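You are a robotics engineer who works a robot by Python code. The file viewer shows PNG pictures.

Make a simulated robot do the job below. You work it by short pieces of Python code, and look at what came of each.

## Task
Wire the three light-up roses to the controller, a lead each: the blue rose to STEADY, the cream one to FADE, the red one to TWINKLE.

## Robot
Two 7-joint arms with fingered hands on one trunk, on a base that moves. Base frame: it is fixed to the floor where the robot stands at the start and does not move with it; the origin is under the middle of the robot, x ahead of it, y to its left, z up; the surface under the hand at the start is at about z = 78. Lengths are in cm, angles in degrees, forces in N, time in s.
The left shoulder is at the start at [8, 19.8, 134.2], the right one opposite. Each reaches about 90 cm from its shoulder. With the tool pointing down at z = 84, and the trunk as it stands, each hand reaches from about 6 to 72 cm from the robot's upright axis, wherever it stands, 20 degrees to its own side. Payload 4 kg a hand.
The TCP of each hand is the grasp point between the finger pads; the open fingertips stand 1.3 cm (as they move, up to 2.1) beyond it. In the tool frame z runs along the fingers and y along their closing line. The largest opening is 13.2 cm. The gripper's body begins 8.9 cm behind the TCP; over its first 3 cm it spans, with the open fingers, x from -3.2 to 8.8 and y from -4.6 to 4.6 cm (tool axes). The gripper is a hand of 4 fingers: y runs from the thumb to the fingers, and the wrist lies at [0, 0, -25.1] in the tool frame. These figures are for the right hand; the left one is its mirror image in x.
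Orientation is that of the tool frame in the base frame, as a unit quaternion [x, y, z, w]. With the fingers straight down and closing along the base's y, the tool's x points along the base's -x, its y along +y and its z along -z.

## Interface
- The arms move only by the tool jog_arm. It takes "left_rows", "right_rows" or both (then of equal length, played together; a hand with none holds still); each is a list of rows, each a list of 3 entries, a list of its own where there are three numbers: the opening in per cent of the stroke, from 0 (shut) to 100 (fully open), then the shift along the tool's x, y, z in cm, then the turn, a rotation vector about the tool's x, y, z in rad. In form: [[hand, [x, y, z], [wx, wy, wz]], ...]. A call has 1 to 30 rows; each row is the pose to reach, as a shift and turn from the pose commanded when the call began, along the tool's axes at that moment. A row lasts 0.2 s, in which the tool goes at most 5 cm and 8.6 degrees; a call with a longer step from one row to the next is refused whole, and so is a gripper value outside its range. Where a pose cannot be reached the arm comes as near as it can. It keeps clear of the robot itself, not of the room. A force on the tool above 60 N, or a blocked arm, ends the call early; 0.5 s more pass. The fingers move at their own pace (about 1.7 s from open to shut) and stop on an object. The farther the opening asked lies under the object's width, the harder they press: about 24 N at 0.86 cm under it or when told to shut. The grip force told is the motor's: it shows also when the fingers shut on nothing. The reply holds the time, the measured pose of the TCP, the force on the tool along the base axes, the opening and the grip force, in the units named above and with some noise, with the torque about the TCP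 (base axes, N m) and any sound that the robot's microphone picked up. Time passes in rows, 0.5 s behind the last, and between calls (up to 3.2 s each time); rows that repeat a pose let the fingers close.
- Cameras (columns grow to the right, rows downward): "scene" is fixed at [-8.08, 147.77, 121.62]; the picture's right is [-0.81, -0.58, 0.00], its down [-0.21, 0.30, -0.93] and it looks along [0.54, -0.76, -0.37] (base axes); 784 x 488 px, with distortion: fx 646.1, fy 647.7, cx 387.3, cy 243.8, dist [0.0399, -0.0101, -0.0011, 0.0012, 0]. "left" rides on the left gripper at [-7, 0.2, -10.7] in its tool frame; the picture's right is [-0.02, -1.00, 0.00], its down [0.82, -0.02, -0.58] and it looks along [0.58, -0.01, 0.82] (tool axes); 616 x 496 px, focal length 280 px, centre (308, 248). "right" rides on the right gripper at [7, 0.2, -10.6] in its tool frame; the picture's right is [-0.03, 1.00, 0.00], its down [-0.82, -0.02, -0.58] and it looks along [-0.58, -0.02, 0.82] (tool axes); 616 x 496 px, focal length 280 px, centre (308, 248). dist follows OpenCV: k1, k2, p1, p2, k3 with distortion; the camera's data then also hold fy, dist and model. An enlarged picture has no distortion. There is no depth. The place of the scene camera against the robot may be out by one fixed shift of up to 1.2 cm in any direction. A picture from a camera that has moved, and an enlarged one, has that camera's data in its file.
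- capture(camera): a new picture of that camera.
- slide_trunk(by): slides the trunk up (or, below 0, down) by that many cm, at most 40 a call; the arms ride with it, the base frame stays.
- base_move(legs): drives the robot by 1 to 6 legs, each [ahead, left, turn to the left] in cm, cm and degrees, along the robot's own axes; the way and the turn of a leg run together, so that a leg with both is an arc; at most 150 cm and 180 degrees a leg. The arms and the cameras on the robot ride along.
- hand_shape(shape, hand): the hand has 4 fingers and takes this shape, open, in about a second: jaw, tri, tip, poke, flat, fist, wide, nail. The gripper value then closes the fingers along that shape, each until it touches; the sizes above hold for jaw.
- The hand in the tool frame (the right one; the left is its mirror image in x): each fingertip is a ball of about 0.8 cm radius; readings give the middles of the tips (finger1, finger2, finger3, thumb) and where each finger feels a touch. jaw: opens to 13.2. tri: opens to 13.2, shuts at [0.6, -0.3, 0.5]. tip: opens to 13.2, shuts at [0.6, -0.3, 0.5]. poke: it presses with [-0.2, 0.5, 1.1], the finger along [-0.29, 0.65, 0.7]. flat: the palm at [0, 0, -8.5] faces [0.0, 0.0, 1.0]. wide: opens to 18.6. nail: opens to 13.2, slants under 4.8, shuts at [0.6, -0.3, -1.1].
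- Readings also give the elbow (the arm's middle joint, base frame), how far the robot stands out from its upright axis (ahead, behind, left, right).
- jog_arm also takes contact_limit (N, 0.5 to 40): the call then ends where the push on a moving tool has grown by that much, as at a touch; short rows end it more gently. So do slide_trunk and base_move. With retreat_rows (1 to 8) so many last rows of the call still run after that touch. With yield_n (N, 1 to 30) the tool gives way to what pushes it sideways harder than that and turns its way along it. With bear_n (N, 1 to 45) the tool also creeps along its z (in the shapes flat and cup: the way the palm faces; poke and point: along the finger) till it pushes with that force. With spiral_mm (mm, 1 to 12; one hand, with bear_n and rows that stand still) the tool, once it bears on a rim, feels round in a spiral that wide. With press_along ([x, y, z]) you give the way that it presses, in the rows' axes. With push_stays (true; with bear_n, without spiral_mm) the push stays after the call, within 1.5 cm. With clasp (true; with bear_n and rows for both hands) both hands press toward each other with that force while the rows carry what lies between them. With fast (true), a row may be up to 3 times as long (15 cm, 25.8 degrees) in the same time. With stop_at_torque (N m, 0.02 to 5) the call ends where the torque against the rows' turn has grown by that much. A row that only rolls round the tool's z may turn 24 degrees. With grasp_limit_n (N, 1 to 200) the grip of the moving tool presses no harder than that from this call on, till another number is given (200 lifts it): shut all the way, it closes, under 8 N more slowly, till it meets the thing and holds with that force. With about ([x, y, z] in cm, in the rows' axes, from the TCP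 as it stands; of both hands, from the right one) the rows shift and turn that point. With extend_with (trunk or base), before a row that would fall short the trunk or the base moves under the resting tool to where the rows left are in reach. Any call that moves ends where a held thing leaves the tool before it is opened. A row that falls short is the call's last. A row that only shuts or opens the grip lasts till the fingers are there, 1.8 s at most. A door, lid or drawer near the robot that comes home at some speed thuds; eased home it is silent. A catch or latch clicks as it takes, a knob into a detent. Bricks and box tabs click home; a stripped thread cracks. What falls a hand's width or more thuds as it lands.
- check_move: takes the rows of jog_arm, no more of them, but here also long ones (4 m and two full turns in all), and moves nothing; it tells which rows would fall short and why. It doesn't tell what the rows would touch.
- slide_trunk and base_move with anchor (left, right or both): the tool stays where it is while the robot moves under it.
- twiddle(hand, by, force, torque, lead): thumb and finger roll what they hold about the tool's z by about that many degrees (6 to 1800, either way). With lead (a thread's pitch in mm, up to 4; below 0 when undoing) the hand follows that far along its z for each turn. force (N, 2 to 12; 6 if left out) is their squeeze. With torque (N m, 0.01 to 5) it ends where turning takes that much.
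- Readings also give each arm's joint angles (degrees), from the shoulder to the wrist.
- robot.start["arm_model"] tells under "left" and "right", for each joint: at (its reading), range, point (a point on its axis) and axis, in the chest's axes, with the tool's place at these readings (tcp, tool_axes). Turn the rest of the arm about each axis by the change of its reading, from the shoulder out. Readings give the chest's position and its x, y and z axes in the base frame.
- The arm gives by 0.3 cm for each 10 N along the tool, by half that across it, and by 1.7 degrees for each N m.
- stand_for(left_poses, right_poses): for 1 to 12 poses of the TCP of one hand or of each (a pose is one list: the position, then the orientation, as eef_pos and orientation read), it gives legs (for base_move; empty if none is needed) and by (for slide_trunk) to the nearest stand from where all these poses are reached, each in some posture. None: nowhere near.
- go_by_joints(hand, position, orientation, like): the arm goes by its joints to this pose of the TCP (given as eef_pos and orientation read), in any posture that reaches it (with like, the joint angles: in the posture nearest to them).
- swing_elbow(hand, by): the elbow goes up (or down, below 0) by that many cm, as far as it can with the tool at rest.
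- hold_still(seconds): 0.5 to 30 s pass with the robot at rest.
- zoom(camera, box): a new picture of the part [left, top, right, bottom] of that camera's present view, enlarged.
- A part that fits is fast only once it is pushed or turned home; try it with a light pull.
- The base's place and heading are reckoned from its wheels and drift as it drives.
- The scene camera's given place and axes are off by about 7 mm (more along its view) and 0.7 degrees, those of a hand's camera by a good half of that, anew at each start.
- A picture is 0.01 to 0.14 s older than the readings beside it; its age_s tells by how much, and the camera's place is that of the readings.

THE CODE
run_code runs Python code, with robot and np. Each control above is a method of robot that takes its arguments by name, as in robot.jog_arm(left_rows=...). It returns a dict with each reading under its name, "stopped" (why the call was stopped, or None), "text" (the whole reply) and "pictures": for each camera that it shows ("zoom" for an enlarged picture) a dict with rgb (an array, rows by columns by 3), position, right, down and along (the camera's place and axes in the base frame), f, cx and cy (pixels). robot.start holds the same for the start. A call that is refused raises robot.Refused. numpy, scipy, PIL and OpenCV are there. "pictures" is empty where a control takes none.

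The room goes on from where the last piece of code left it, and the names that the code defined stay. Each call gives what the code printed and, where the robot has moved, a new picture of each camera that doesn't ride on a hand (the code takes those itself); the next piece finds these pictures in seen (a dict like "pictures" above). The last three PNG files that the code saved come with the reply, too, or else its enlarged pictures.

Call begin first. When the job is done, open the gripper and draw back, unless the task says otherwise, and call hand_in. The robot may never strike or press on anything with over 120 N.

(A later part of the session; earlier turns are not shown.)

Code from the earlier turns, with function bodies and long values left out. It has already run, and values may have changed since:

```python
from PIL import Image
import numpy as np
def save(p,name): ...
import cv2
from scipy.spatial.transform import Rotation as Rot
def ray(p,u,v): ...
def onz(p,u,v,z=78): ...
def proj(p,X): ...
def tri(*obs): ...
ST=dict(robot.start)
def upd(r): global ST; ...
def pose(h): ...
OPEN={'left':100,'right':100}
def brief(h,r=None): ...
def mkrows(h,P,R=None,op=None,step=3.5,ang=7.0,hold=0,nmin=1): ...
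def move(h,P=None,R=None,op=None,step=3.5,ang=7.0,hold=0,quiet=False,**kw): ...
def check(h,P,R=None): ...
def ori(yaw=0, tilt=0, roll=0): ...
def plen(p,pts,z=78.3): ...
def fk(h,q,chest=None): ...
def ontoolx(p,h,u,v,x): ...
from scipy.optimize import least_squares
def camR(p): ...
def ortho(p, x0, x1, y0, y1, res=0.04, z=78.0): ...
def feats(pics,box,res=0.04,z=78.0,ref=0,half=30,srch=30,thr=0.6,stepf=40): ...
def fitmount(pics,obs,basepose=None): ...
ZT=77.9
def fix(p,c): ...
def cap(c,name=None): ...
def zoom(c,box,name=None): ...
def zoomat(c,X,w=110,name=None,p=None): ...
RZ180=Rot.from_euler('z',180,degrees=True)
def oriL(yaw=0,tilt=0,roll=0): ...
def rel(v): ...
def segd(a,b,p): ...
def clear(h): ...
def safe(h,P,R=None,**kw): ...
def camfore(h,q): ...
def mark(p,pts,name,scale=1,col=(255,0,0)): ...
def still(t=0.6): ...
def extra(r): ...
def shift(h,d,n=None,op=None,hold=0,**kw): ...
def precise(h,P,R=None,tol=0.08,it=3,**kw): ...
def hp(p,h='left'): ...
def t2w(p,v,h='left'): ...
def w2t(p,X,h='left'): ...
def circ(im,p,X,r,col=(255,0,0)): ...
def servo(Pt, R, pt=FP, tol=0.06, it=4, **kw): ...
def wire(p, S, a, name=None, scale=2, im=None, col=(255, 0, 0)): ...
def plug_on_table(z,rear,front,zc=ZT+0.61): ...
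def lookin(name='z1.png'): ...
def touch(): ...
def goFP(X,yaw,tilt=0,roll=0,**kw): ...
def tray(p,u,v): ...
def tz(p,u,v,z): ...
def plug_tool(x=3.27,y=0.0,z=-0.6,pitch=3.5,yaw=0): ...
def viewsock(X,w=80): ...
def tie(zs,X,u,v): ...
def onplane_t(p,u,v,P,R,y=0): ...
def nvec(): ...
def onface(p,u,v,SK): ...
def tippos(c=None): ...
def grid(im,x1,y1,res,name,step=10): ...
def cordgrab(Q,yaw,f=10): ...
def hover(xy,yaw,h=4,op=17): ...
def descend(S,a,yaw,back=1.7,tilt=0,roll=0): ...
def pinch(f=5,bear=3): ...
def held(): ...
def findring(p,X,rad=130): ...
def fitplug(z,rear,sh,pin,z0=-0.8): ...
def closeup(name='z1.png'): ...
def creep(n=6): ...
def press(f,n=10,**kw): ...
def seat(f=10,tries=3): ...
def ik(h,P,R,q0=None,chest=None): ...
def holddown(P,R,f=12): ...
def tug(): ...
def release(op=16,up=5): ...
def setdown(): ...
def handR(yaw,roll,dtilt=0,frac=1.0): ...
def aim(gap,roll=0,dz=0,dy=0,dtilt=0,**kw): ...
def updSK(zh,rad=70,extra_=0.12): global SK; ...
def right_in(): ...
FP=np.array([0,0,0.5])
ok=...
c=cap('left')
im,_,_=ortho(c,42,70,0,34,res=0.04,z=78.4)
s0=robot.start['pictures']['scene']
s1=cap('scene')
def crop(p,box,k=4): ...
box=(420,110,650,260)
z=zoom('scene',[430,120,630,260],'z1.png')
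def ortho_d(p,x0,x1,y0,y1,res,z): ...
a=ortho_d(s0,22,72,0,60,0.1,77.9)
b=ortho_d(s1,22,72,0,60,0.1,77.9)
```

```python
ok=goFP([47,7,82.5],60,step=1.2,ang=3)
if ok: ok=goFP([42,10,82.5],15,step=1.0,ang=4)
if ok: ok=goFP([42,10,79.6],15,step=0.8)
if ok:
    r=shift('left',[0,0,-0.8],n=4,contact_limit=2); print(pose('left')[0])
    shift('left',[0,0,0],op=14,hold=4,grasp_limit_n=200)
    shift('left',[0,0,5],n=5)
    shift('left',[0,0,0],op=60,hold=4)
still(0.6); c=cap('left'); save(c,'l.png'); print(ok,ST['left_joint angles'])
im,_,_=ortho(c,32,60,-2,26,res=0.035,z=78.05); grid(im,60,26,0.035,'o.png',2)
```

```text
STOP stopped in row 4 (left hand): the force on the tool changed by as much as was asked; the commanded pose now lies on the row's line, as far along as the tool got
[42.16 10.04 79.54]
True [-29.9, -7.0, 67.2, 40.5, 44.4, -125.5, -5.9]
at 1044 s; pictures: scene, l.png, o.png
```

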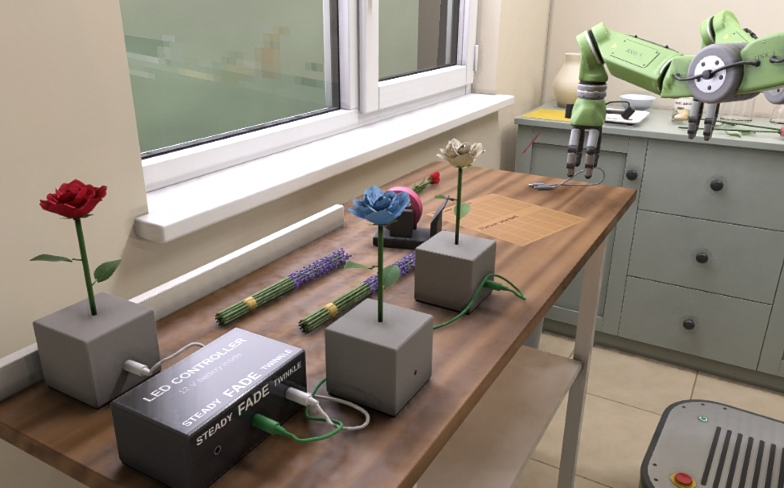

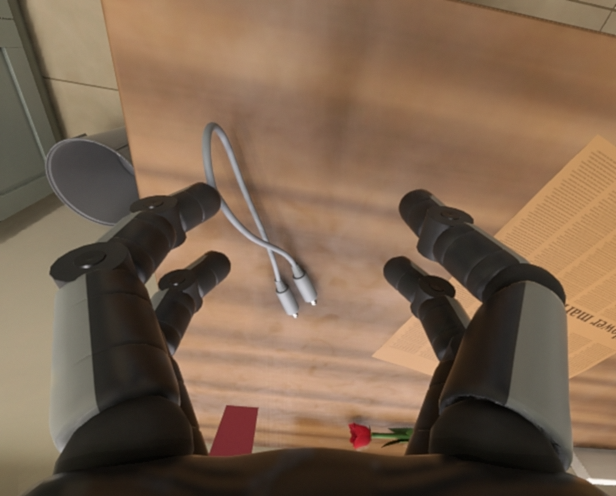

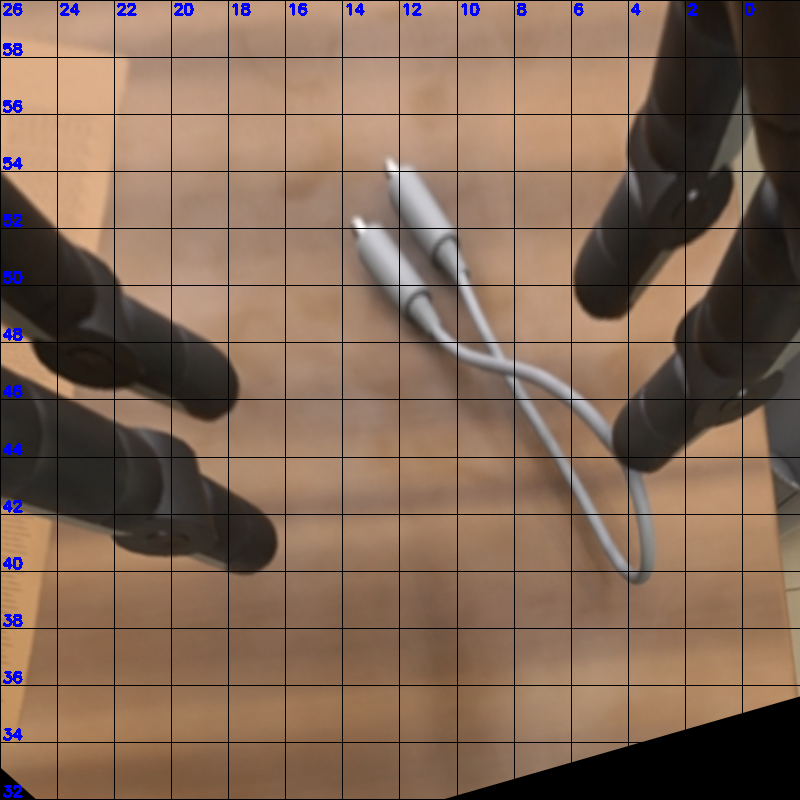

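```python
cA=cap('left')
safe('left',np.array([43,11,88.]),oriL(15,0,0),op=100,quiet=True,step=2.0)
safe('left',np.array([44,14,86.]),oriL(-45,0,0),op=100,quiet=True,step=2.0,hold=2)
still(0.7); cB=cap('left'); save(cB,'l.png'); zB=zoomat('left',[45,8,79.5],260,'z1.png',cB)
zs=zoom('scene',[510,150,630,215],'z2.png'); print(ST['left_joint angles'])
```

```text
[-24.1, -4.2, 61.0, 48.7, 49.5, -133.5, -66.4]
at 1048 s; pictures: scene, l.png, z1.png, z2.png
```

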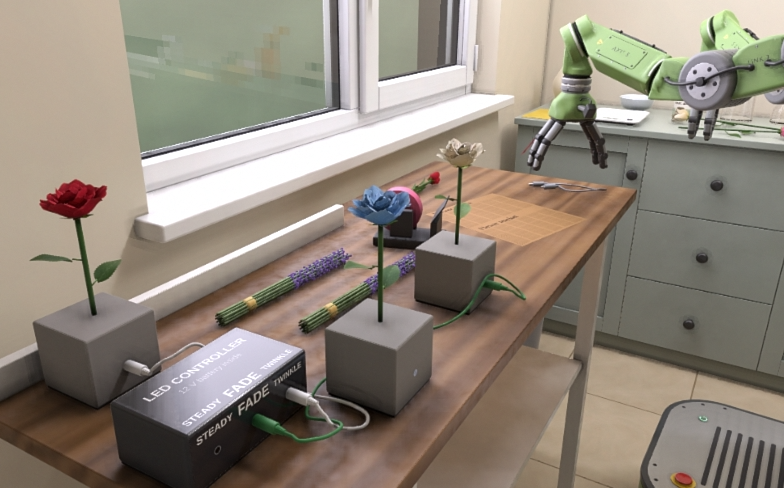

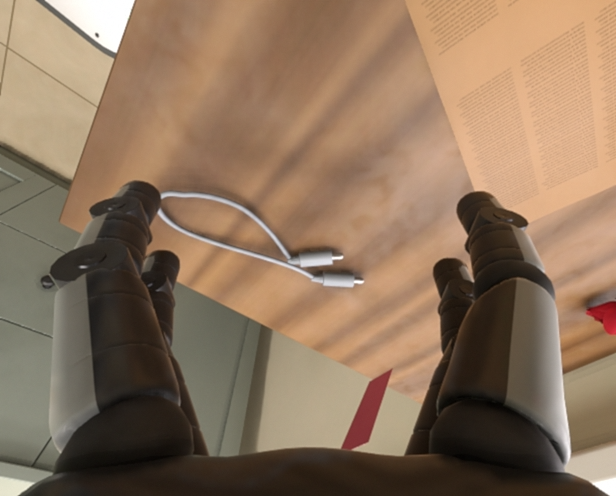

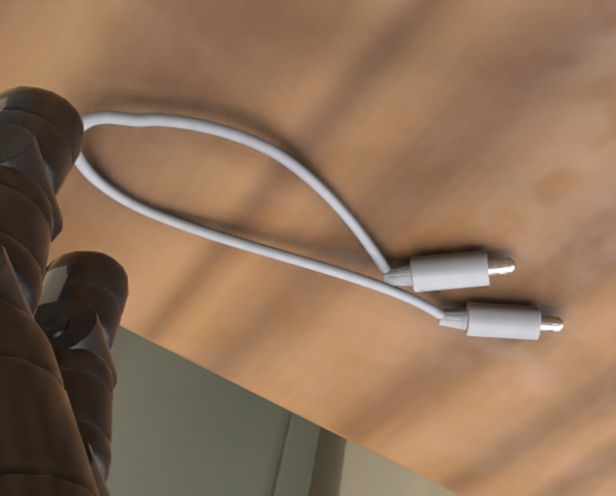

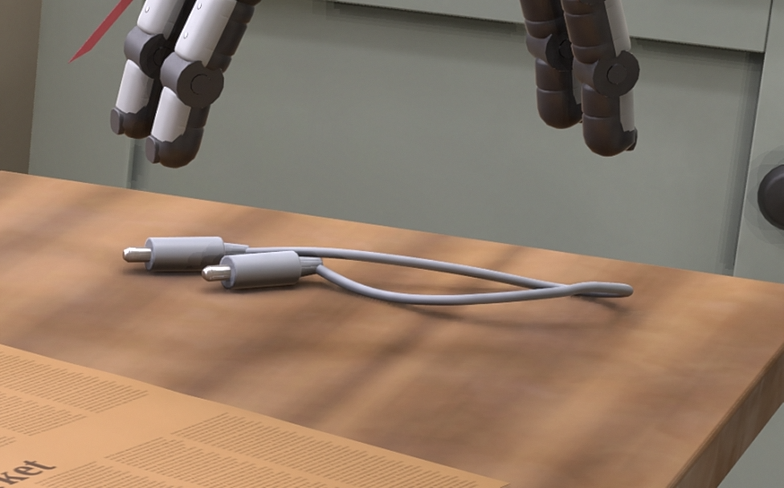

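```python
safe('left',np.array([45,8,86.]),oriL(25,0,0),op=100,quiet=True,step=2.0,hold=2)
still(0.7); c=cap('left'); save(c,'l.png')
im,_,_=ortho(c,35,59,-2,22,res=0.03,z=78.1); grid(im,59,22,0.03,'o.png',2)
im,_,_=ortho(cB,35,59,-2,22,res=0.03,z=78.1); grid(im,59,22,0.03,'o2.png',2)
```

```text
at 1052 s; pictures: scene, l.png, o.png, o2.png
```

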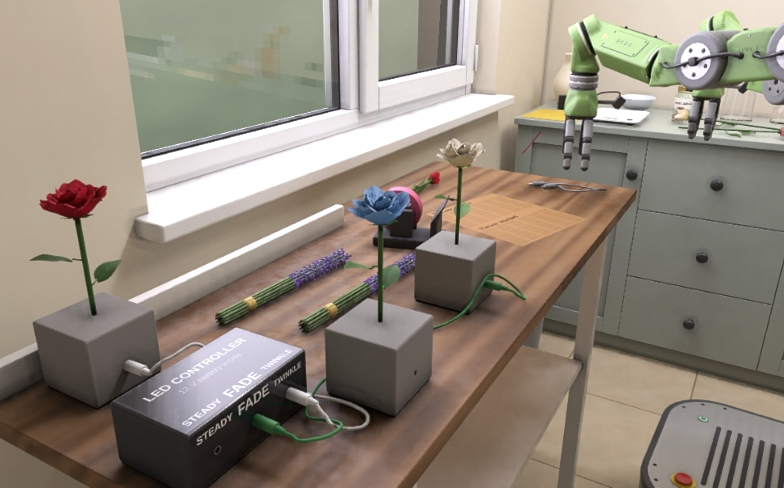

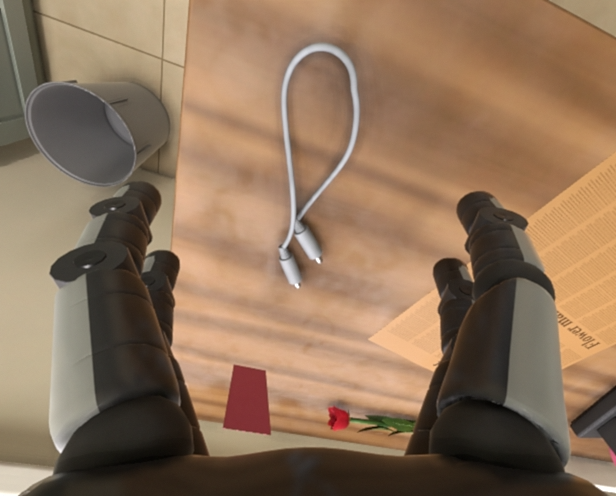

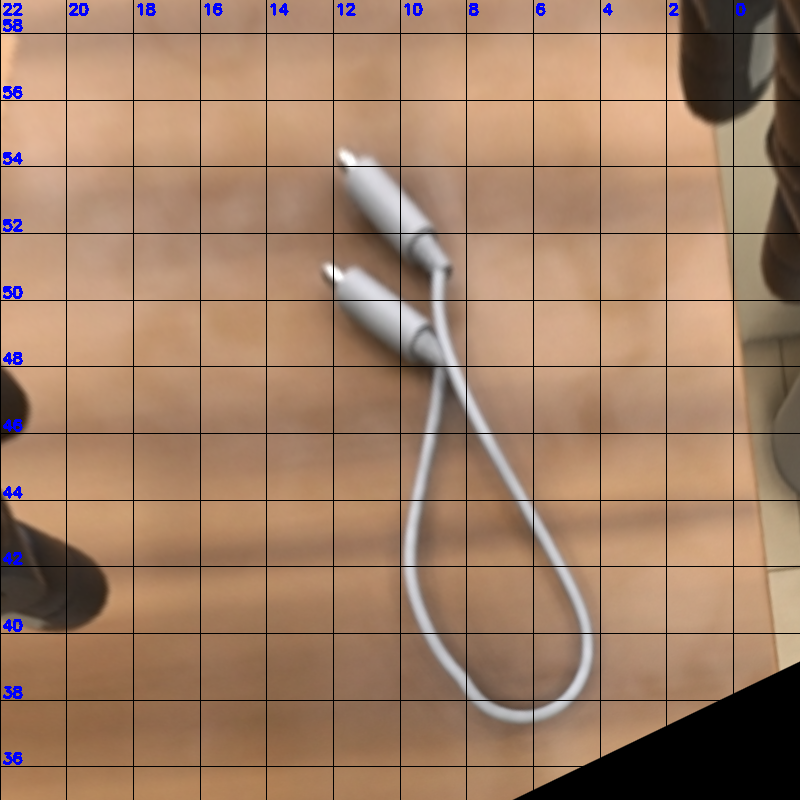

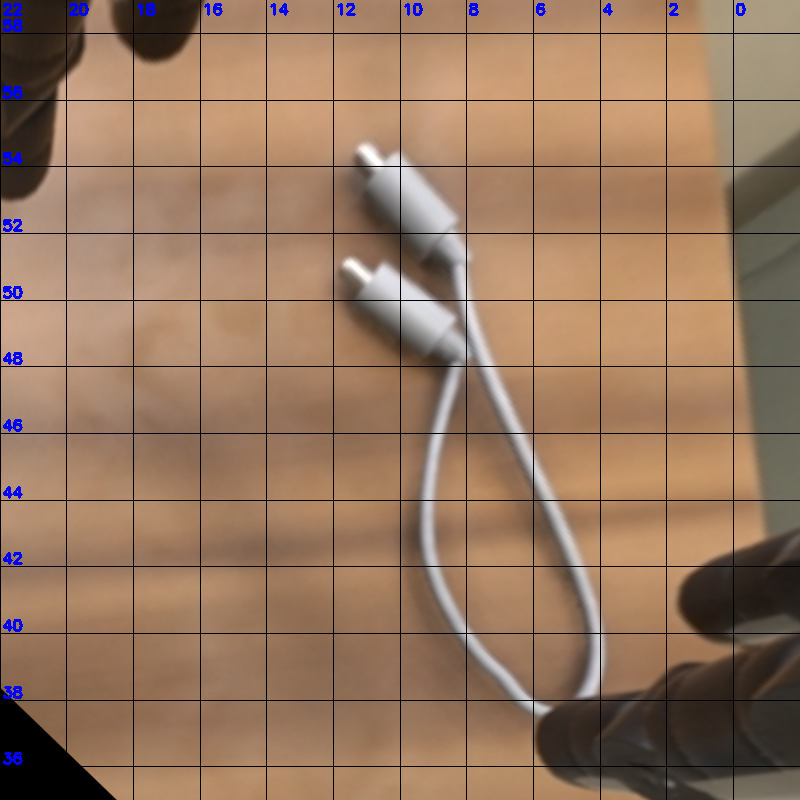

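```python
goFP([41.4,7.3,82.5],12,op=3,hold=8)
servo([41.4,7.3,ZT+1.05+0.9],oriL(12,0),pt=FP,tol=0.12,it=2,contact_limit=4)
save(cap('left'),'l0.png')
r=upd(robot.jog_arm(left_rows=[[3,[0,0,0],[0,0,0]]]*10,bear_n=1.5)); print(touch(),pose('left')[0])
R0=pose('left')[1]; d=R0.inv().apply([-0.2,1,0])
rows=[[3+27*i/10,[float(x) for x in d*2.0*i/10],[0,0,0]] for i in range(1,11)]
r=upd(robot.jog_arm(left_rows=rows+[rows[-1]]*2,bear_n=1.5)); OPEN['left']=30; print(r['stopped'],touch(),pose('left')[0],ST['left_wrist_force'])
c=cap('left'); save(c,'l.png'); zs=zoom('scene',[510,150,630,215],'z2.png')
```

```text
servo err [-0.09 -0.12 -0.08] ang 0.2 F [0.1, -0.8, -0.3]
no touch [41.38  7.21 79.79]
None no touch [41.22  9.33 79.54] [-0.2, 0.4, 0.3]
at 1063 s; pictures: scene, l0.png, l.png, z2.png
```

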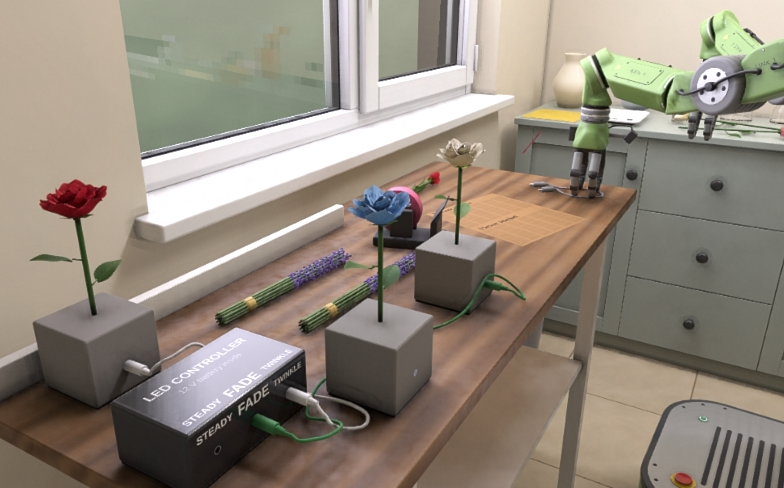

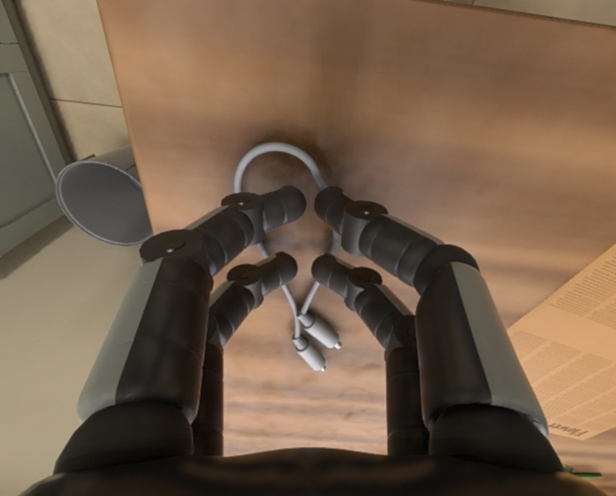

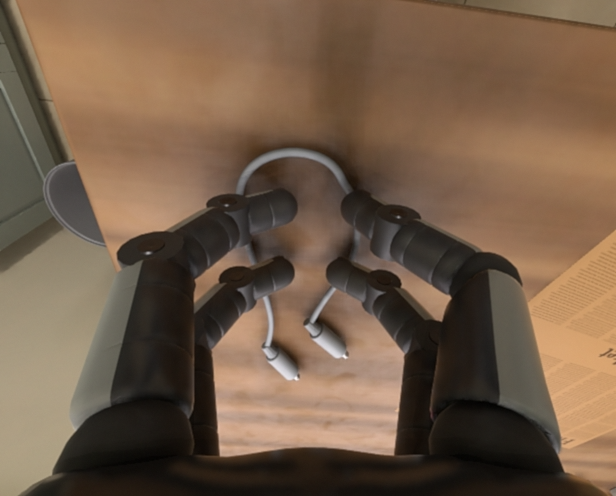

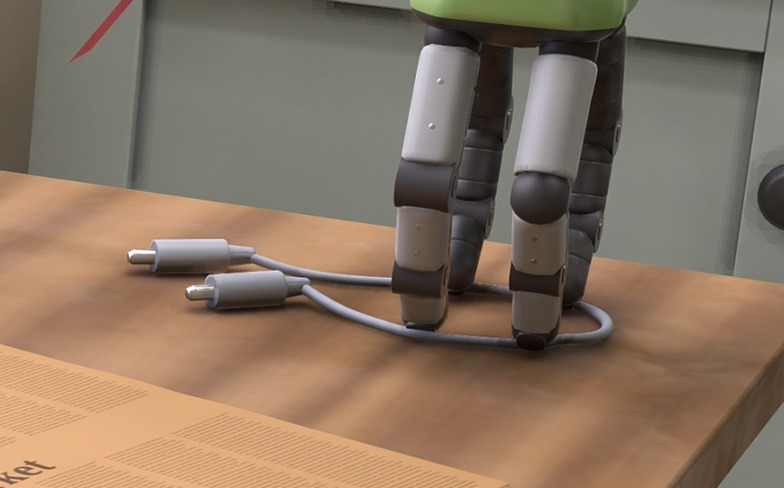

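```python
print(ST['left_width'],ST['left_fingertips'])
R0=pose('left')[1]; d=R0.inv().apply([-0.2,1,0])
rows=[[30+35*i/14,[float(x) for x in d*2.5*i/14],[0,0,0]] for i in range(1,15)]
r=upd(robot.jog_arm(left_rows=rows+[rows[-1]]*5,bear_n=1.8)); OPEN['left']=65; print(r['stopped'],touch(),pose('left')[0],ST['left_wrist_force'],ST['left_width'])
c=cap('left'); save(c,'l.png'); zs=zoom('scene',[510,150,630,215],'z2.png')
```

```text
3.19 [[-1.84, 1.42, 0.19], [1.78, 1.54, 0.31], [1.82, -1.64, 0.15], [-1.83, -2.13, 0.31]]
None no touch [40.57 11.7  79.59] [0.2, -0.2, 2.6] 8.79
at 1067 s; pictures: scene, l.png, z2.png
```

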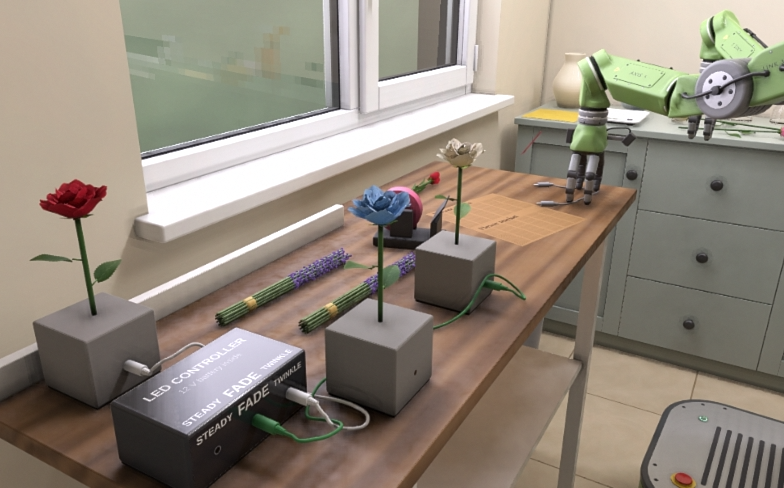

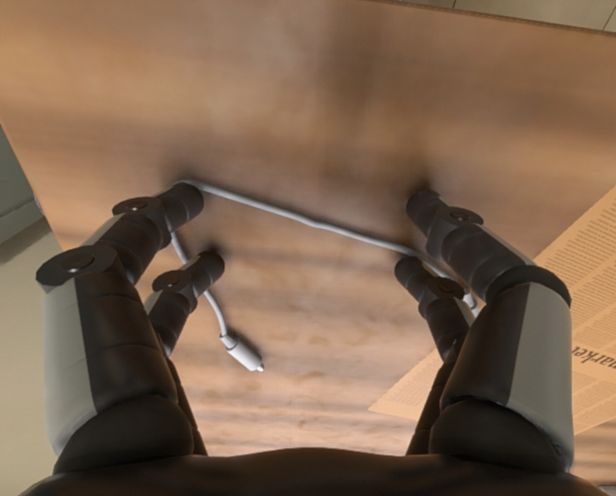

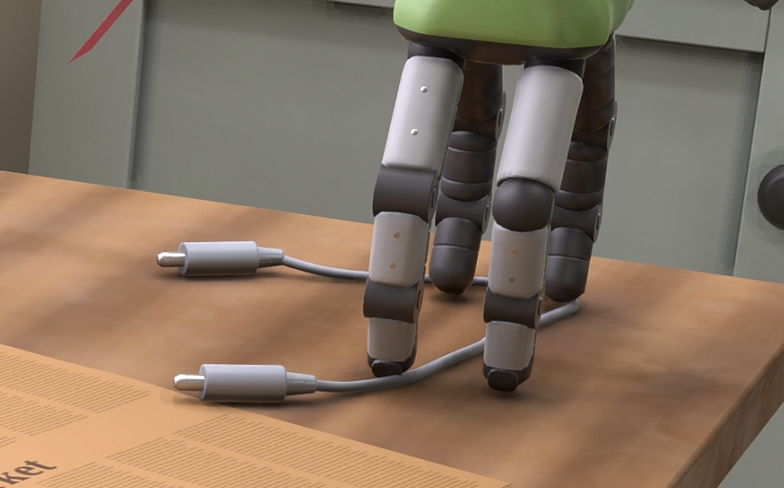

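```python
shift('left',[0,0,2.0],n=5); zs=zoom('scene',[510,150,630,215],'z2.png')
shift('left',[0,0,5.0],n=4)
safe('left',np.array([46,13,88.]),oriL(20,0,0),op=100,quiet=True,step=2.0,hold=3)
still(0.7); c=cap('left'); save(c,'l.png')
im,_,_=ortho(c,33,59,-2,28,res=0.035,z=78.3); grid(im,59,28,0.035,'o.png',2)
```

```text
at 1072 s; pictures: scene, z2.png, l.png, o.png
```

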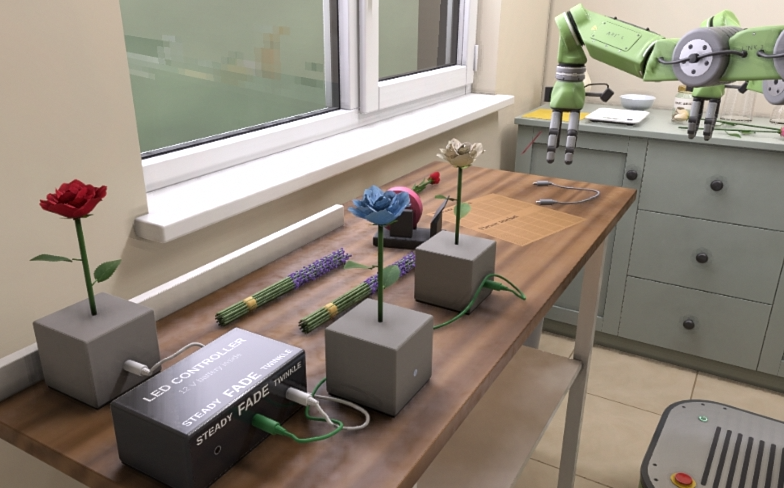

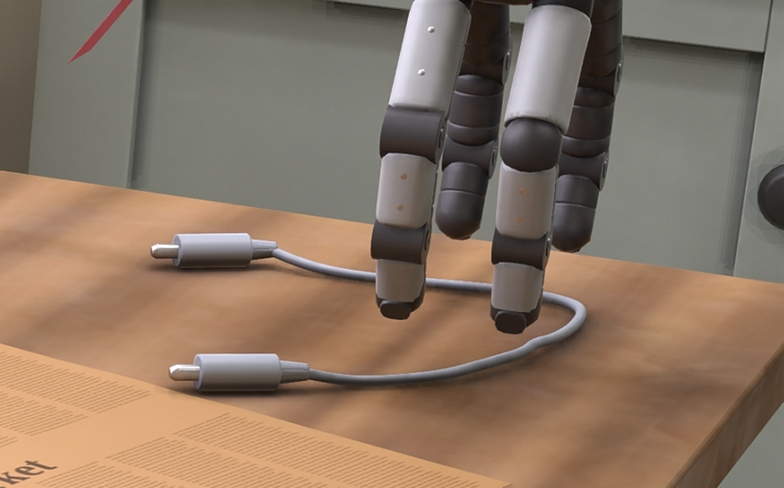

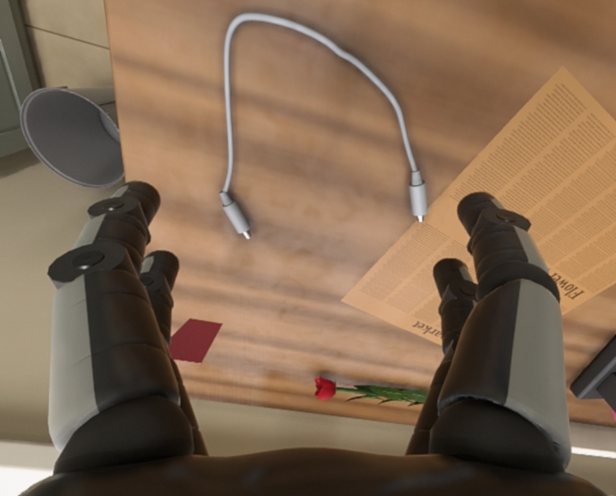

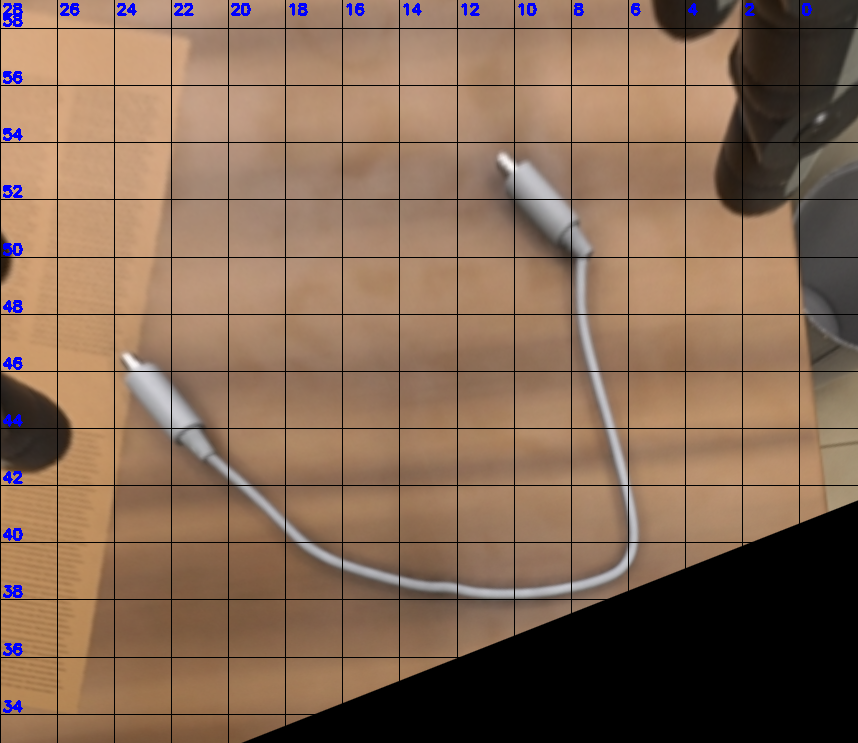

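```python
E={'left':Rot.identity(),'right':RZ180}
NP_=np.array([1.8,0,-1.1])
def oriH(h,yaw=0,tilt=0,roll=0): return oriL(yaw,tilt,roll)*E[h]
def hpe(c,h):
    P,R=hp(c,h); return P,R*E[h]
def jog(h,rows,**kw): return upd(robot.jog_arm(**{h+'_rows':rows},**kw))
def stay(h,n,op=None): return [[OPEN[h] if op is None else op,[0,0,0],[0,0,0]]]*n
def goH(h,X,yaw,tilt=0,roll=0,**kw):
    R=oriL(yaw,tilt,roll); kw.setdefault('step',2.0); kw.setdefault('ang',6); kw.setdefault('quiet',True)
    return safe(h,np.array(X,float)-R.apply(NP_),R*E[h],**kw)
def servoH(h,Pt,R,pt=NP_,tol=0.06,it=4,**kw):
    for i in range(it):
        c=cap(h); P0,R0=hpe(c,h); e=np.array(Pt,float)-R.apply(pt)-P0; ea=np.degrees((R0.inv()*R).magnitude())
        ep=np.array(Pt,float)-P0-R0.apply(pt)
        if np.linalg.norm(ep)<tol and ea<0.6: break
        d=R0.inv().apply(e); w=(R0.inv()*R).as_rotvec()
        if ea<0.4: w=w*0; d=R0.inv().apply(ep)
        d=E[h].apply(d); w=E[h].apply(w)
        n=max(1,int(np.ceil(np.linalg.norm(d)/2.0)),int(np.ceil(ea/6)))
        rows=[[OPEN[h],list(map(float,d*k/n)),list(map(float,w*k/n))] for k in range(1,n+1)]
        r=jog(h,rows+[rows[-1]],**kw)
        if r['stopped']: print('STOP',r['stopped']); break
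    c=cap(h); P0,R0=hpe(c,h); print('servo err',np.array(Pt,float)-P0-R0.apply(pt),'ang %.1f'%np.degrees((R0.inv()*R).magnitude()),'F',ST[h+'_wrist_force'])
    return c
def touchH(h):
    t=[l for l in ST['text'].split('\n') if l.startswith(h+'_touch')]; return t[0] if t else 'no touch'
def heldH(h):
    still(0.6); f=ST[h+'_fingertips']; print(touchH(h),ST[h+'_gripper_force'],f); return f[1][1]-f[2][1]>1.75
def hoverH(h,xy,yaw,hh=4,op=17):
    ok=goH(h,[xy[0],xy[1],ZT+0.9+hh],yaw,op=op,hold=2,step=2.5); still(0.7)
    c=cap(h); z=zoomat(h,[xy[0],xy[1],78.5],110,'z1.png',c); save(c,'l.png'); return c,z
def descendH(h,S,a,yaw,back=1.7,tilt=0,roll=0):
    G=S-back*a; R=oriL(yaw,tilt,roll)
    servoH(h,[G[0],G[1],ZT+0.85+1.6],R,tol=0.1,it=2)
    c=servoH(h,[G[0],G[1],ZT+0.85+0.3],R,tol=0.07,it=3,contact_limit=4)
    r=jog(h,stay(h,10),bear_n=3); print(touchH(h))
    c=cap(h); P,R0=hpe(c,h); print('at',P+R0.apply(NP_),'want',G,'tool z',R0.apply([0,0,1]))
def pinchH(h,f=5,bear=3):
    r=jog(h,stay(h,8,0),bear_n=bear,grasp_limit_n=f); OPEN[h]=0
    print(r['stopped'],touchH(h),ST[h+'_gripper_force'],ST[h+'_fingertips'])
ok=safe('left',np.array([42,36,90.]),oriL(20,0,0),quiet=True,step=2.5)
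r=upd(robot.hand_shape(shape='nail',hand='left')); OPEN['left']=100; FP=NP_.copy()
r=upd(robot.hand_shape(shape='nail',hand='right')); OPEN['right']=100
brief('right')
ok=safe('right',np.array([38,-22,90.]),oriH('right',20),op=34,quiet=True,step=2.5); print(ok)
if ok: ok=safe('right',np.array([48,2,88.]),oriH('right',40),quiet=True,step=2.5); print(ok)
if ok: c,z=hoverH('right',[51.6,8.9],42,op=34)
print(ST['right_joint angles'],ST['right_fingertips'])
```

```text
right p [ 29.52 -35.43  86.  ] z [ 0. -0. -1.] x [-1.   -0.09 -0.  ] F [0.1, 0.5, 0.5] w 12.51 g 0.1 stop None
True
True
[-16.6, 11.9, 34.1, 54.7, 135.7, 125.6, 25.5] [[1.8, 3.19, -1.14], [-1.75, 3.03, -1.12], [-1.79, -3.1, -1.1], [1.86, -3.14, -1.07]]
at 1084 s; pictures: scene, z1.png, l.png
```

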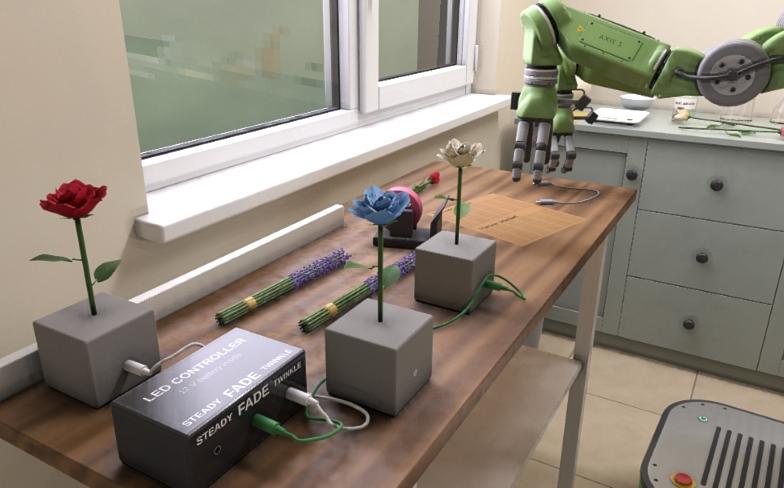

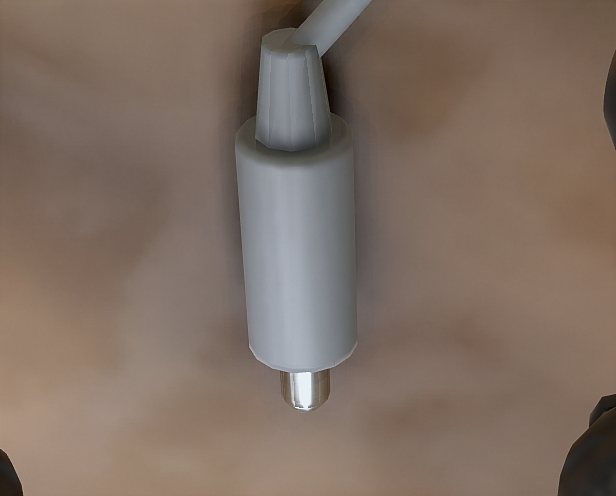

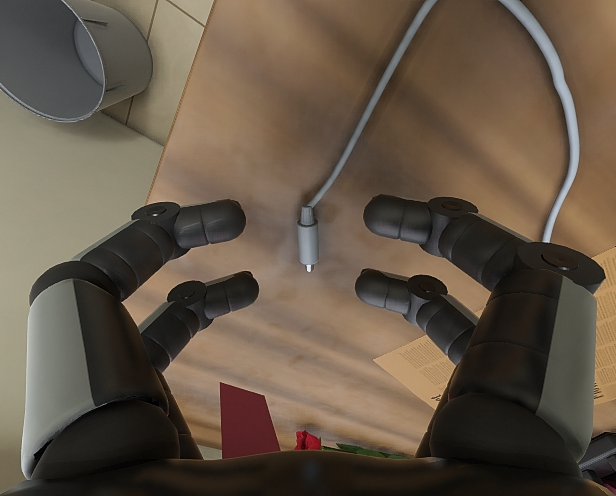

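```python
S,a,yw=plug_on_table(z,(294.5,139),(303,343))
wire(z,S,a,'w.png')
descendH('right',S,a,yw,back=1.7)
c=cap('right'); save(c,'l.png'); zz=zoom('right',[208,160,408,360],'z1.png'); print(ST['right_wrist_force'],ST['right_fingertips'])
```

```text
shoulder [52.63  9.74 78.51] len 2.56 yaw 42.2
servo err [-0.05  0.05  0.06] ang 0.2 F [0.0, 0.1, 0.3]
servo err [ 0.05 -0.02  0.07] ang 0.2 F [0.0, -0.1, -0.6]
right_touch: [[2.04, 2.61, -0.43], -, [-1.71, -2.65, -0.28], -]
at [51.33  8.57 78.78] want [51.37  8.6  78.51] tool z [ 0.  0. -1.]
[-0.5, -0.2, 4.9] [[1.88, 2.97, -1.14], [-1.75, 3.03, -1.12], [-1.79, -3.14, -1.1], [1.86, -3.14, -1.07]]
at 1089 s; pictures: scene, w.png, l.png, z1.png
```

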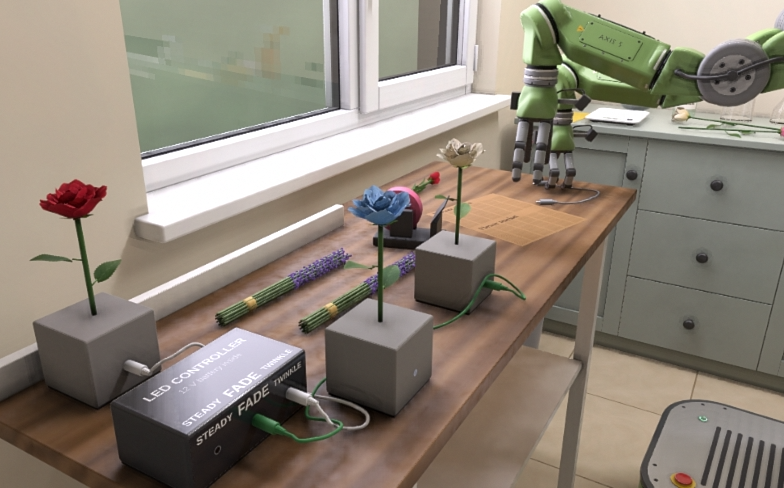

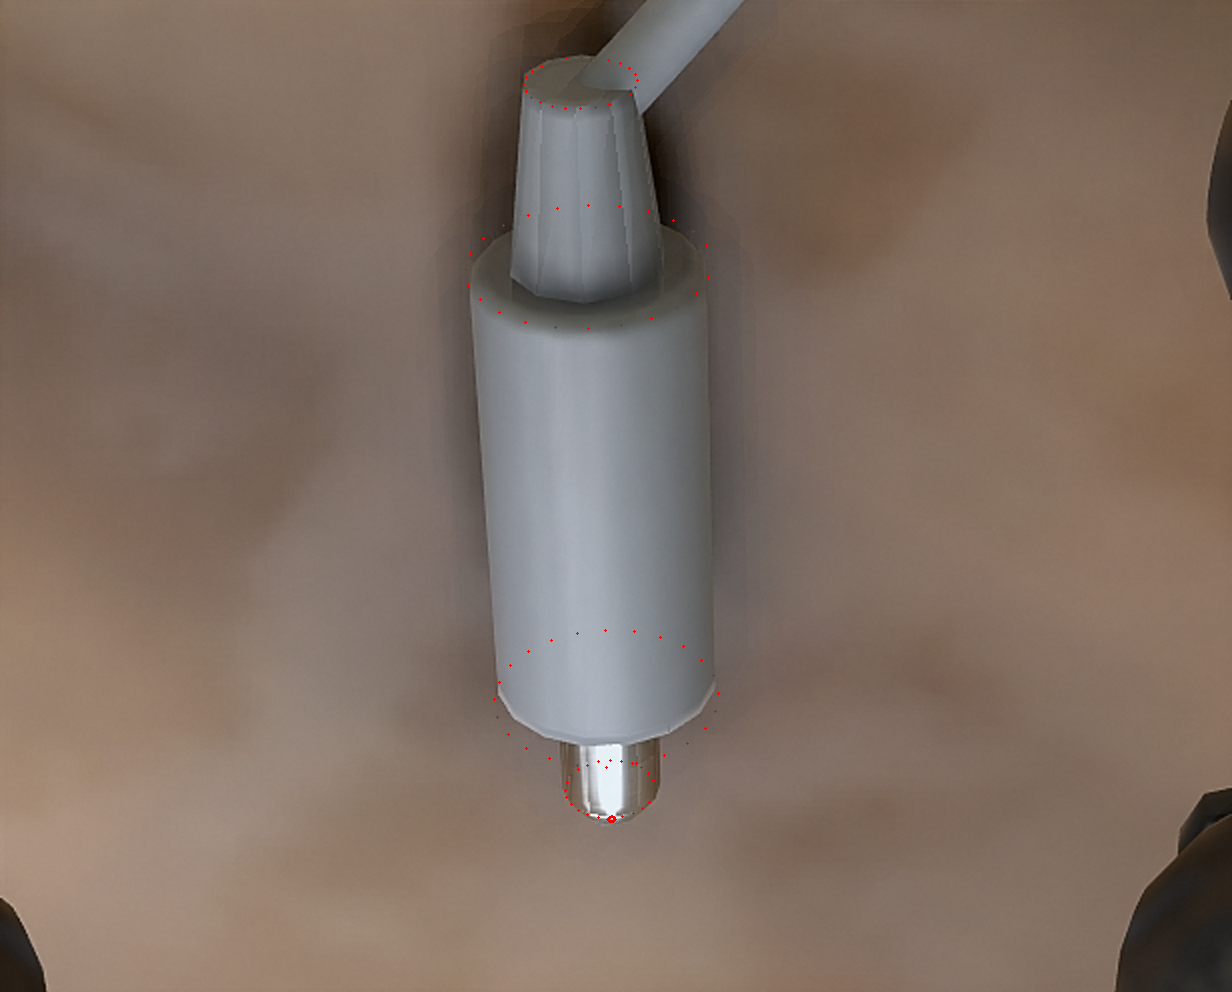

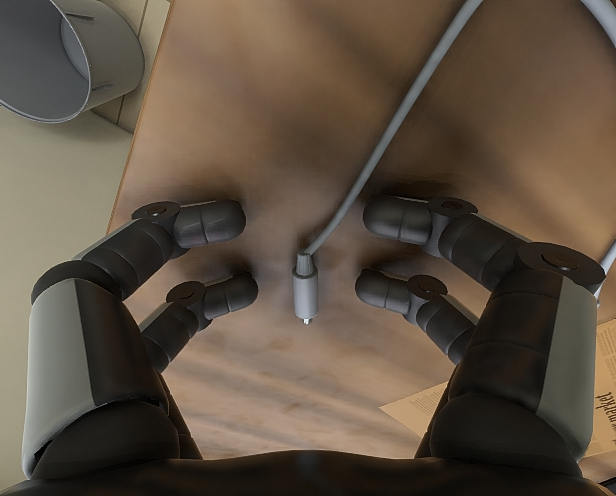

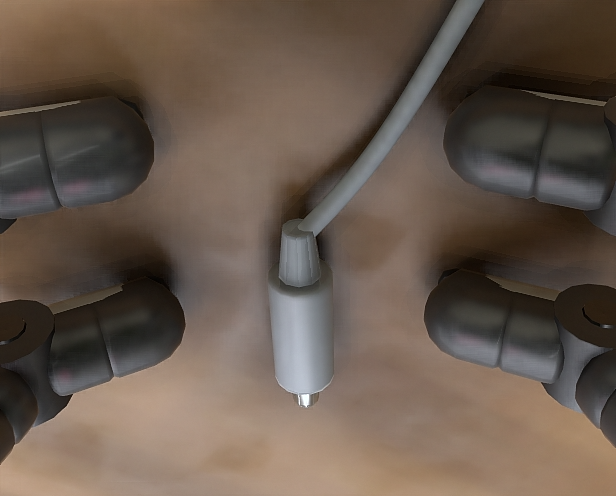

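```python
r=jog('right',[[34-18*i/6,[0,0,0],[0,0,0]] for i in range(1,7)]+[[16,[0,0,0],[0,0,0]]]*4,bear_n=3); OPEN['right']=16
zz=zoom('right',[208,160,408,360],'z0.png'); print(touchH('right'),ST['right_fingertips'])
```

```text
no touch [[1.74, 1.75, -1.22], [-1.81, 1.97, -1.08], [-1.74, -1.88, -1.08], [1.97, -1.85, -1.12]]
at 1092 s; pictures: scene, z0.png
```

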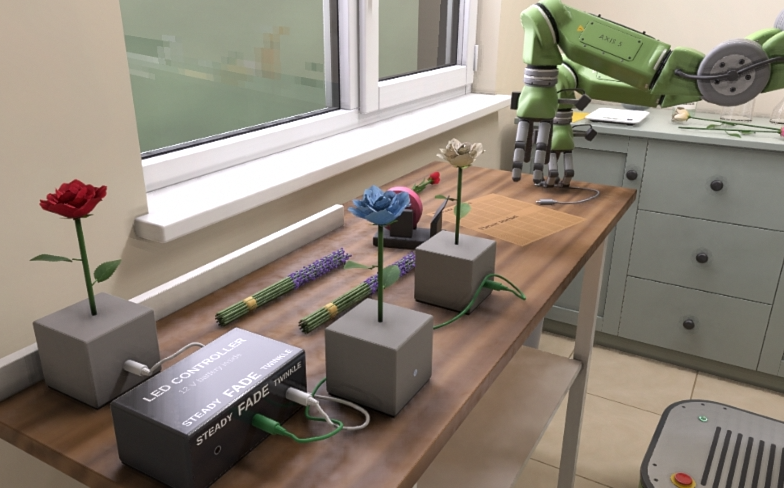

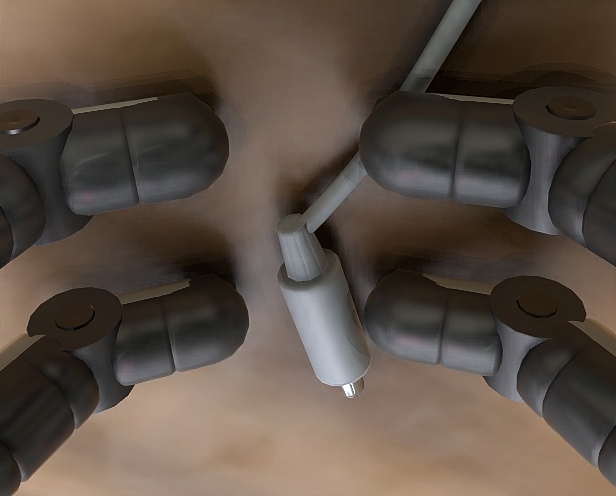

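```python
pinchH('right',5)
zz=zoom('right',[208,160,408,360],'z0.png')
shift('right',[0,0,1.6],n=4); print(heldH('right'))
zz=zoom('right',[238,200,378,340],'z1.png'); c=cap('right'); save(c,'l.png')
```

```text
None right_touch: [-, [-2.1, 0.62, -0.72], [-1.61, -0.75, -0.79], -] 5.1 [[1.75, 1.14, -1.17], [-1.92, 1.1, -1.17], [-1.82, -1.21, -1.09], [1.87, -0.24, -1.17]]
right_touch: [-, [-2.08, 0.54, -0.77], [-1.73, -0.57, -0.9], -] 4.9 [[1.79, 1.02, -1.05], [-1.92, 1.1, -1.17], [-1.82, -1.21, -1.09], [1.95, -0.22, -1.06]]
True
at 1097 s; pictures: scene, z0.png, z1.png, l.png
```

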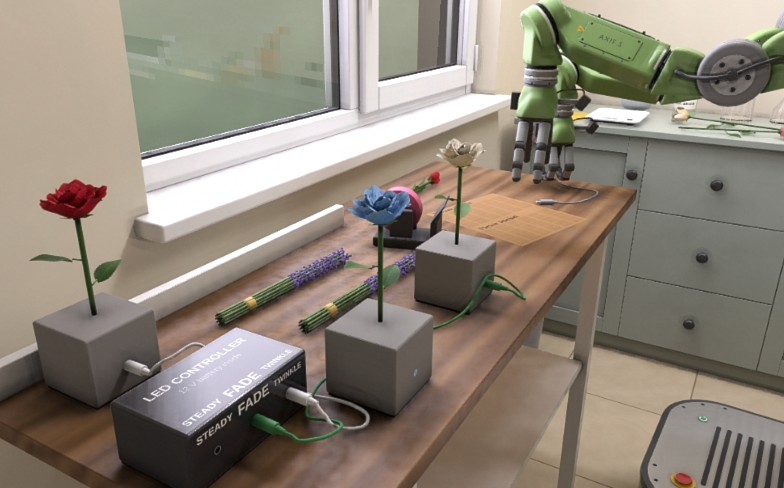

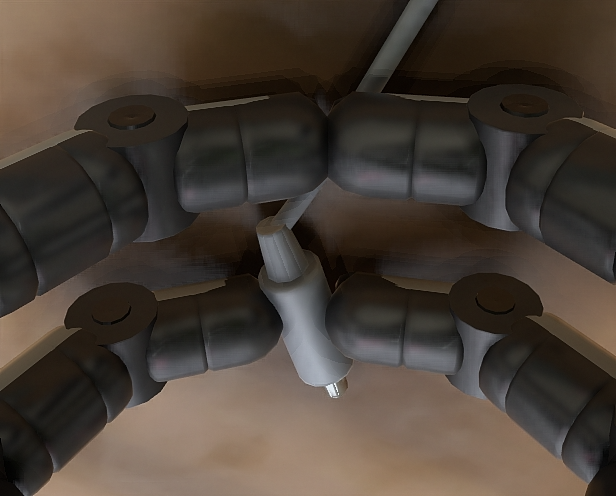

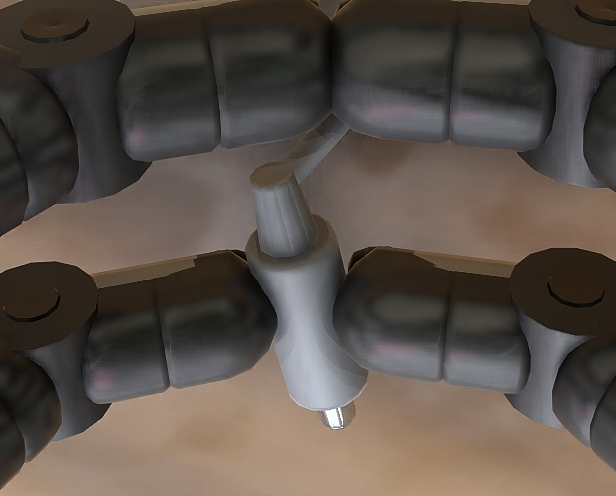

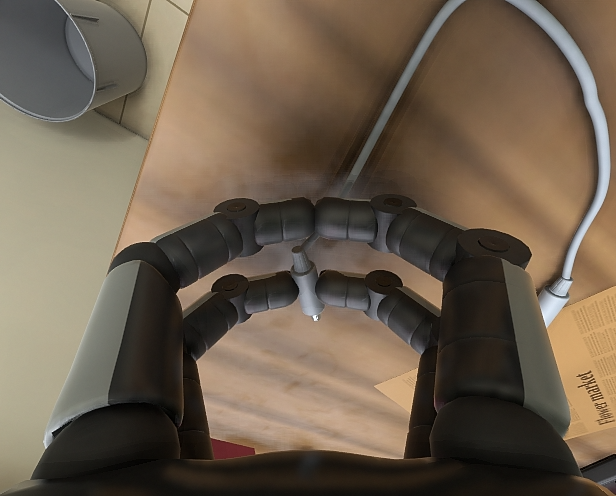

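```python
r=jog('right',stay('right',6,0),grasp_limit_n=12); print(heldH('right'))
zz=zoom('right',[238,200,378,340],'z1.png')
```

```text
right_touch: [-, [-1.93, 0.54, -1.04], [-1.87, -0.47, -0.88], -] 11.9 [[1.83, 0.85, -1.2], [-1.92, 1.1, -1.17], [-1.82, -0.97, -1.13], [1.84, -0.21, -1.22]]
True
at 1099 s; pictures: scene, z1.png
```

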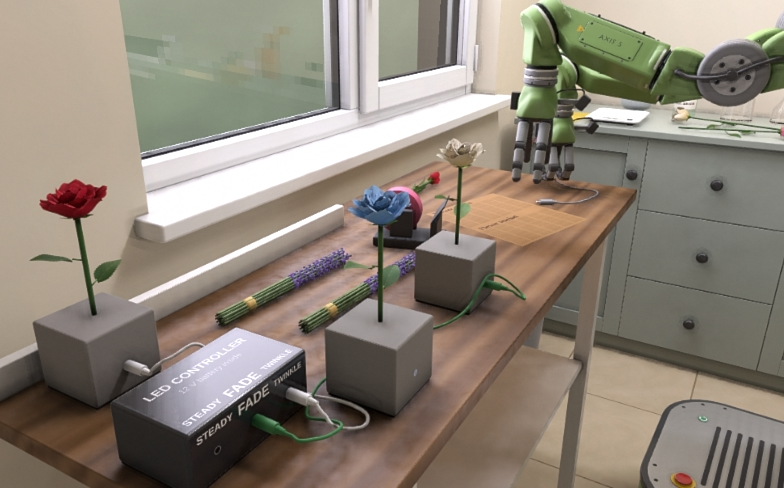

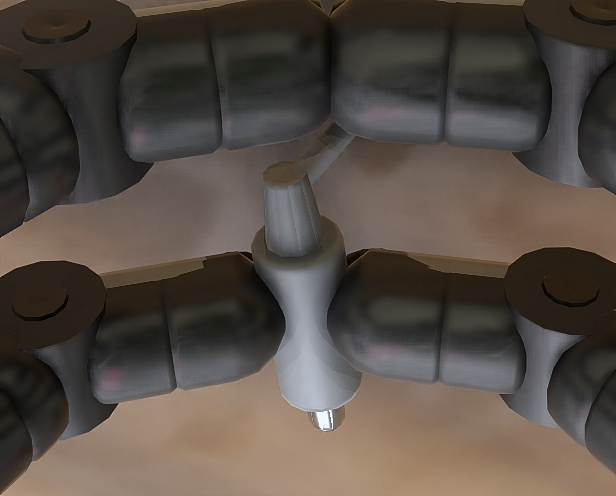

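```python
r=jog('right',stay('right',6,0),grasp_limit_n=17); print(heldH('right'))
r=jog('right',stay('right',4,0),grasp_limit_n=12); print(heldH('right'))
zin=zoom('right',[268,255,348,335],'z1.png')
def fitplugH(h,z,rear,sh,pin,z0=-0.8):
    P,R=hpe(z,h)
    def model(x):
        a=np.array([np.cos(x[2])*np.cos(x[3]),np.sin(x[3]),np.sin(x[2])*np.cos(x[3])]); up=np.array([np.sin(x[2]),0,-np.cos(x[2])])
        S=np.array([x[0],x[1],z0+(x[0]-1.8)*np.tan(x[2])]); return S,a,up
    def res(x):
        S,a,up=model(x); pts=[S-2.65*a+0.6*up,S+0.6*up,S+1.03*a+0.13*up]
        return np.concatenate([proj(z,P+R.apply(q))-np.array(uv) for q,uv in zip(pts,(rear,sh,pin))])
    s=least_squares(res,[3.3,0,0,0]); S,a,up=model(s.x); print('S',S,'pitch %.1f yaw %.1f'%tuple(np.degrees(s.x[2:])),'res',res(s.x)); return S,a
```

```text
right_touch: [-, [-2.0, 0.48, -0.9], [-1.8, -0.46, -0.9], -] 17.0 [[1.83, 0.85, -1.2], [-1.77, 1.04, -1.26], [-1.82, -0.97, -1.13], [1.84, -0.21, -1.22]]
True
right_touch: [-, [-1.89, 0.62, -0.99], [-1.74, -0.41, -0.93], -] 12.4 [[1.83, 0.85, -1.2], [-1.79, 1.14, -1.1], [-1.82, -0.97, -1.13], [1.84, -0.21, -1.22]]
True
at 1103 s; pictures: scene, z1.png
```

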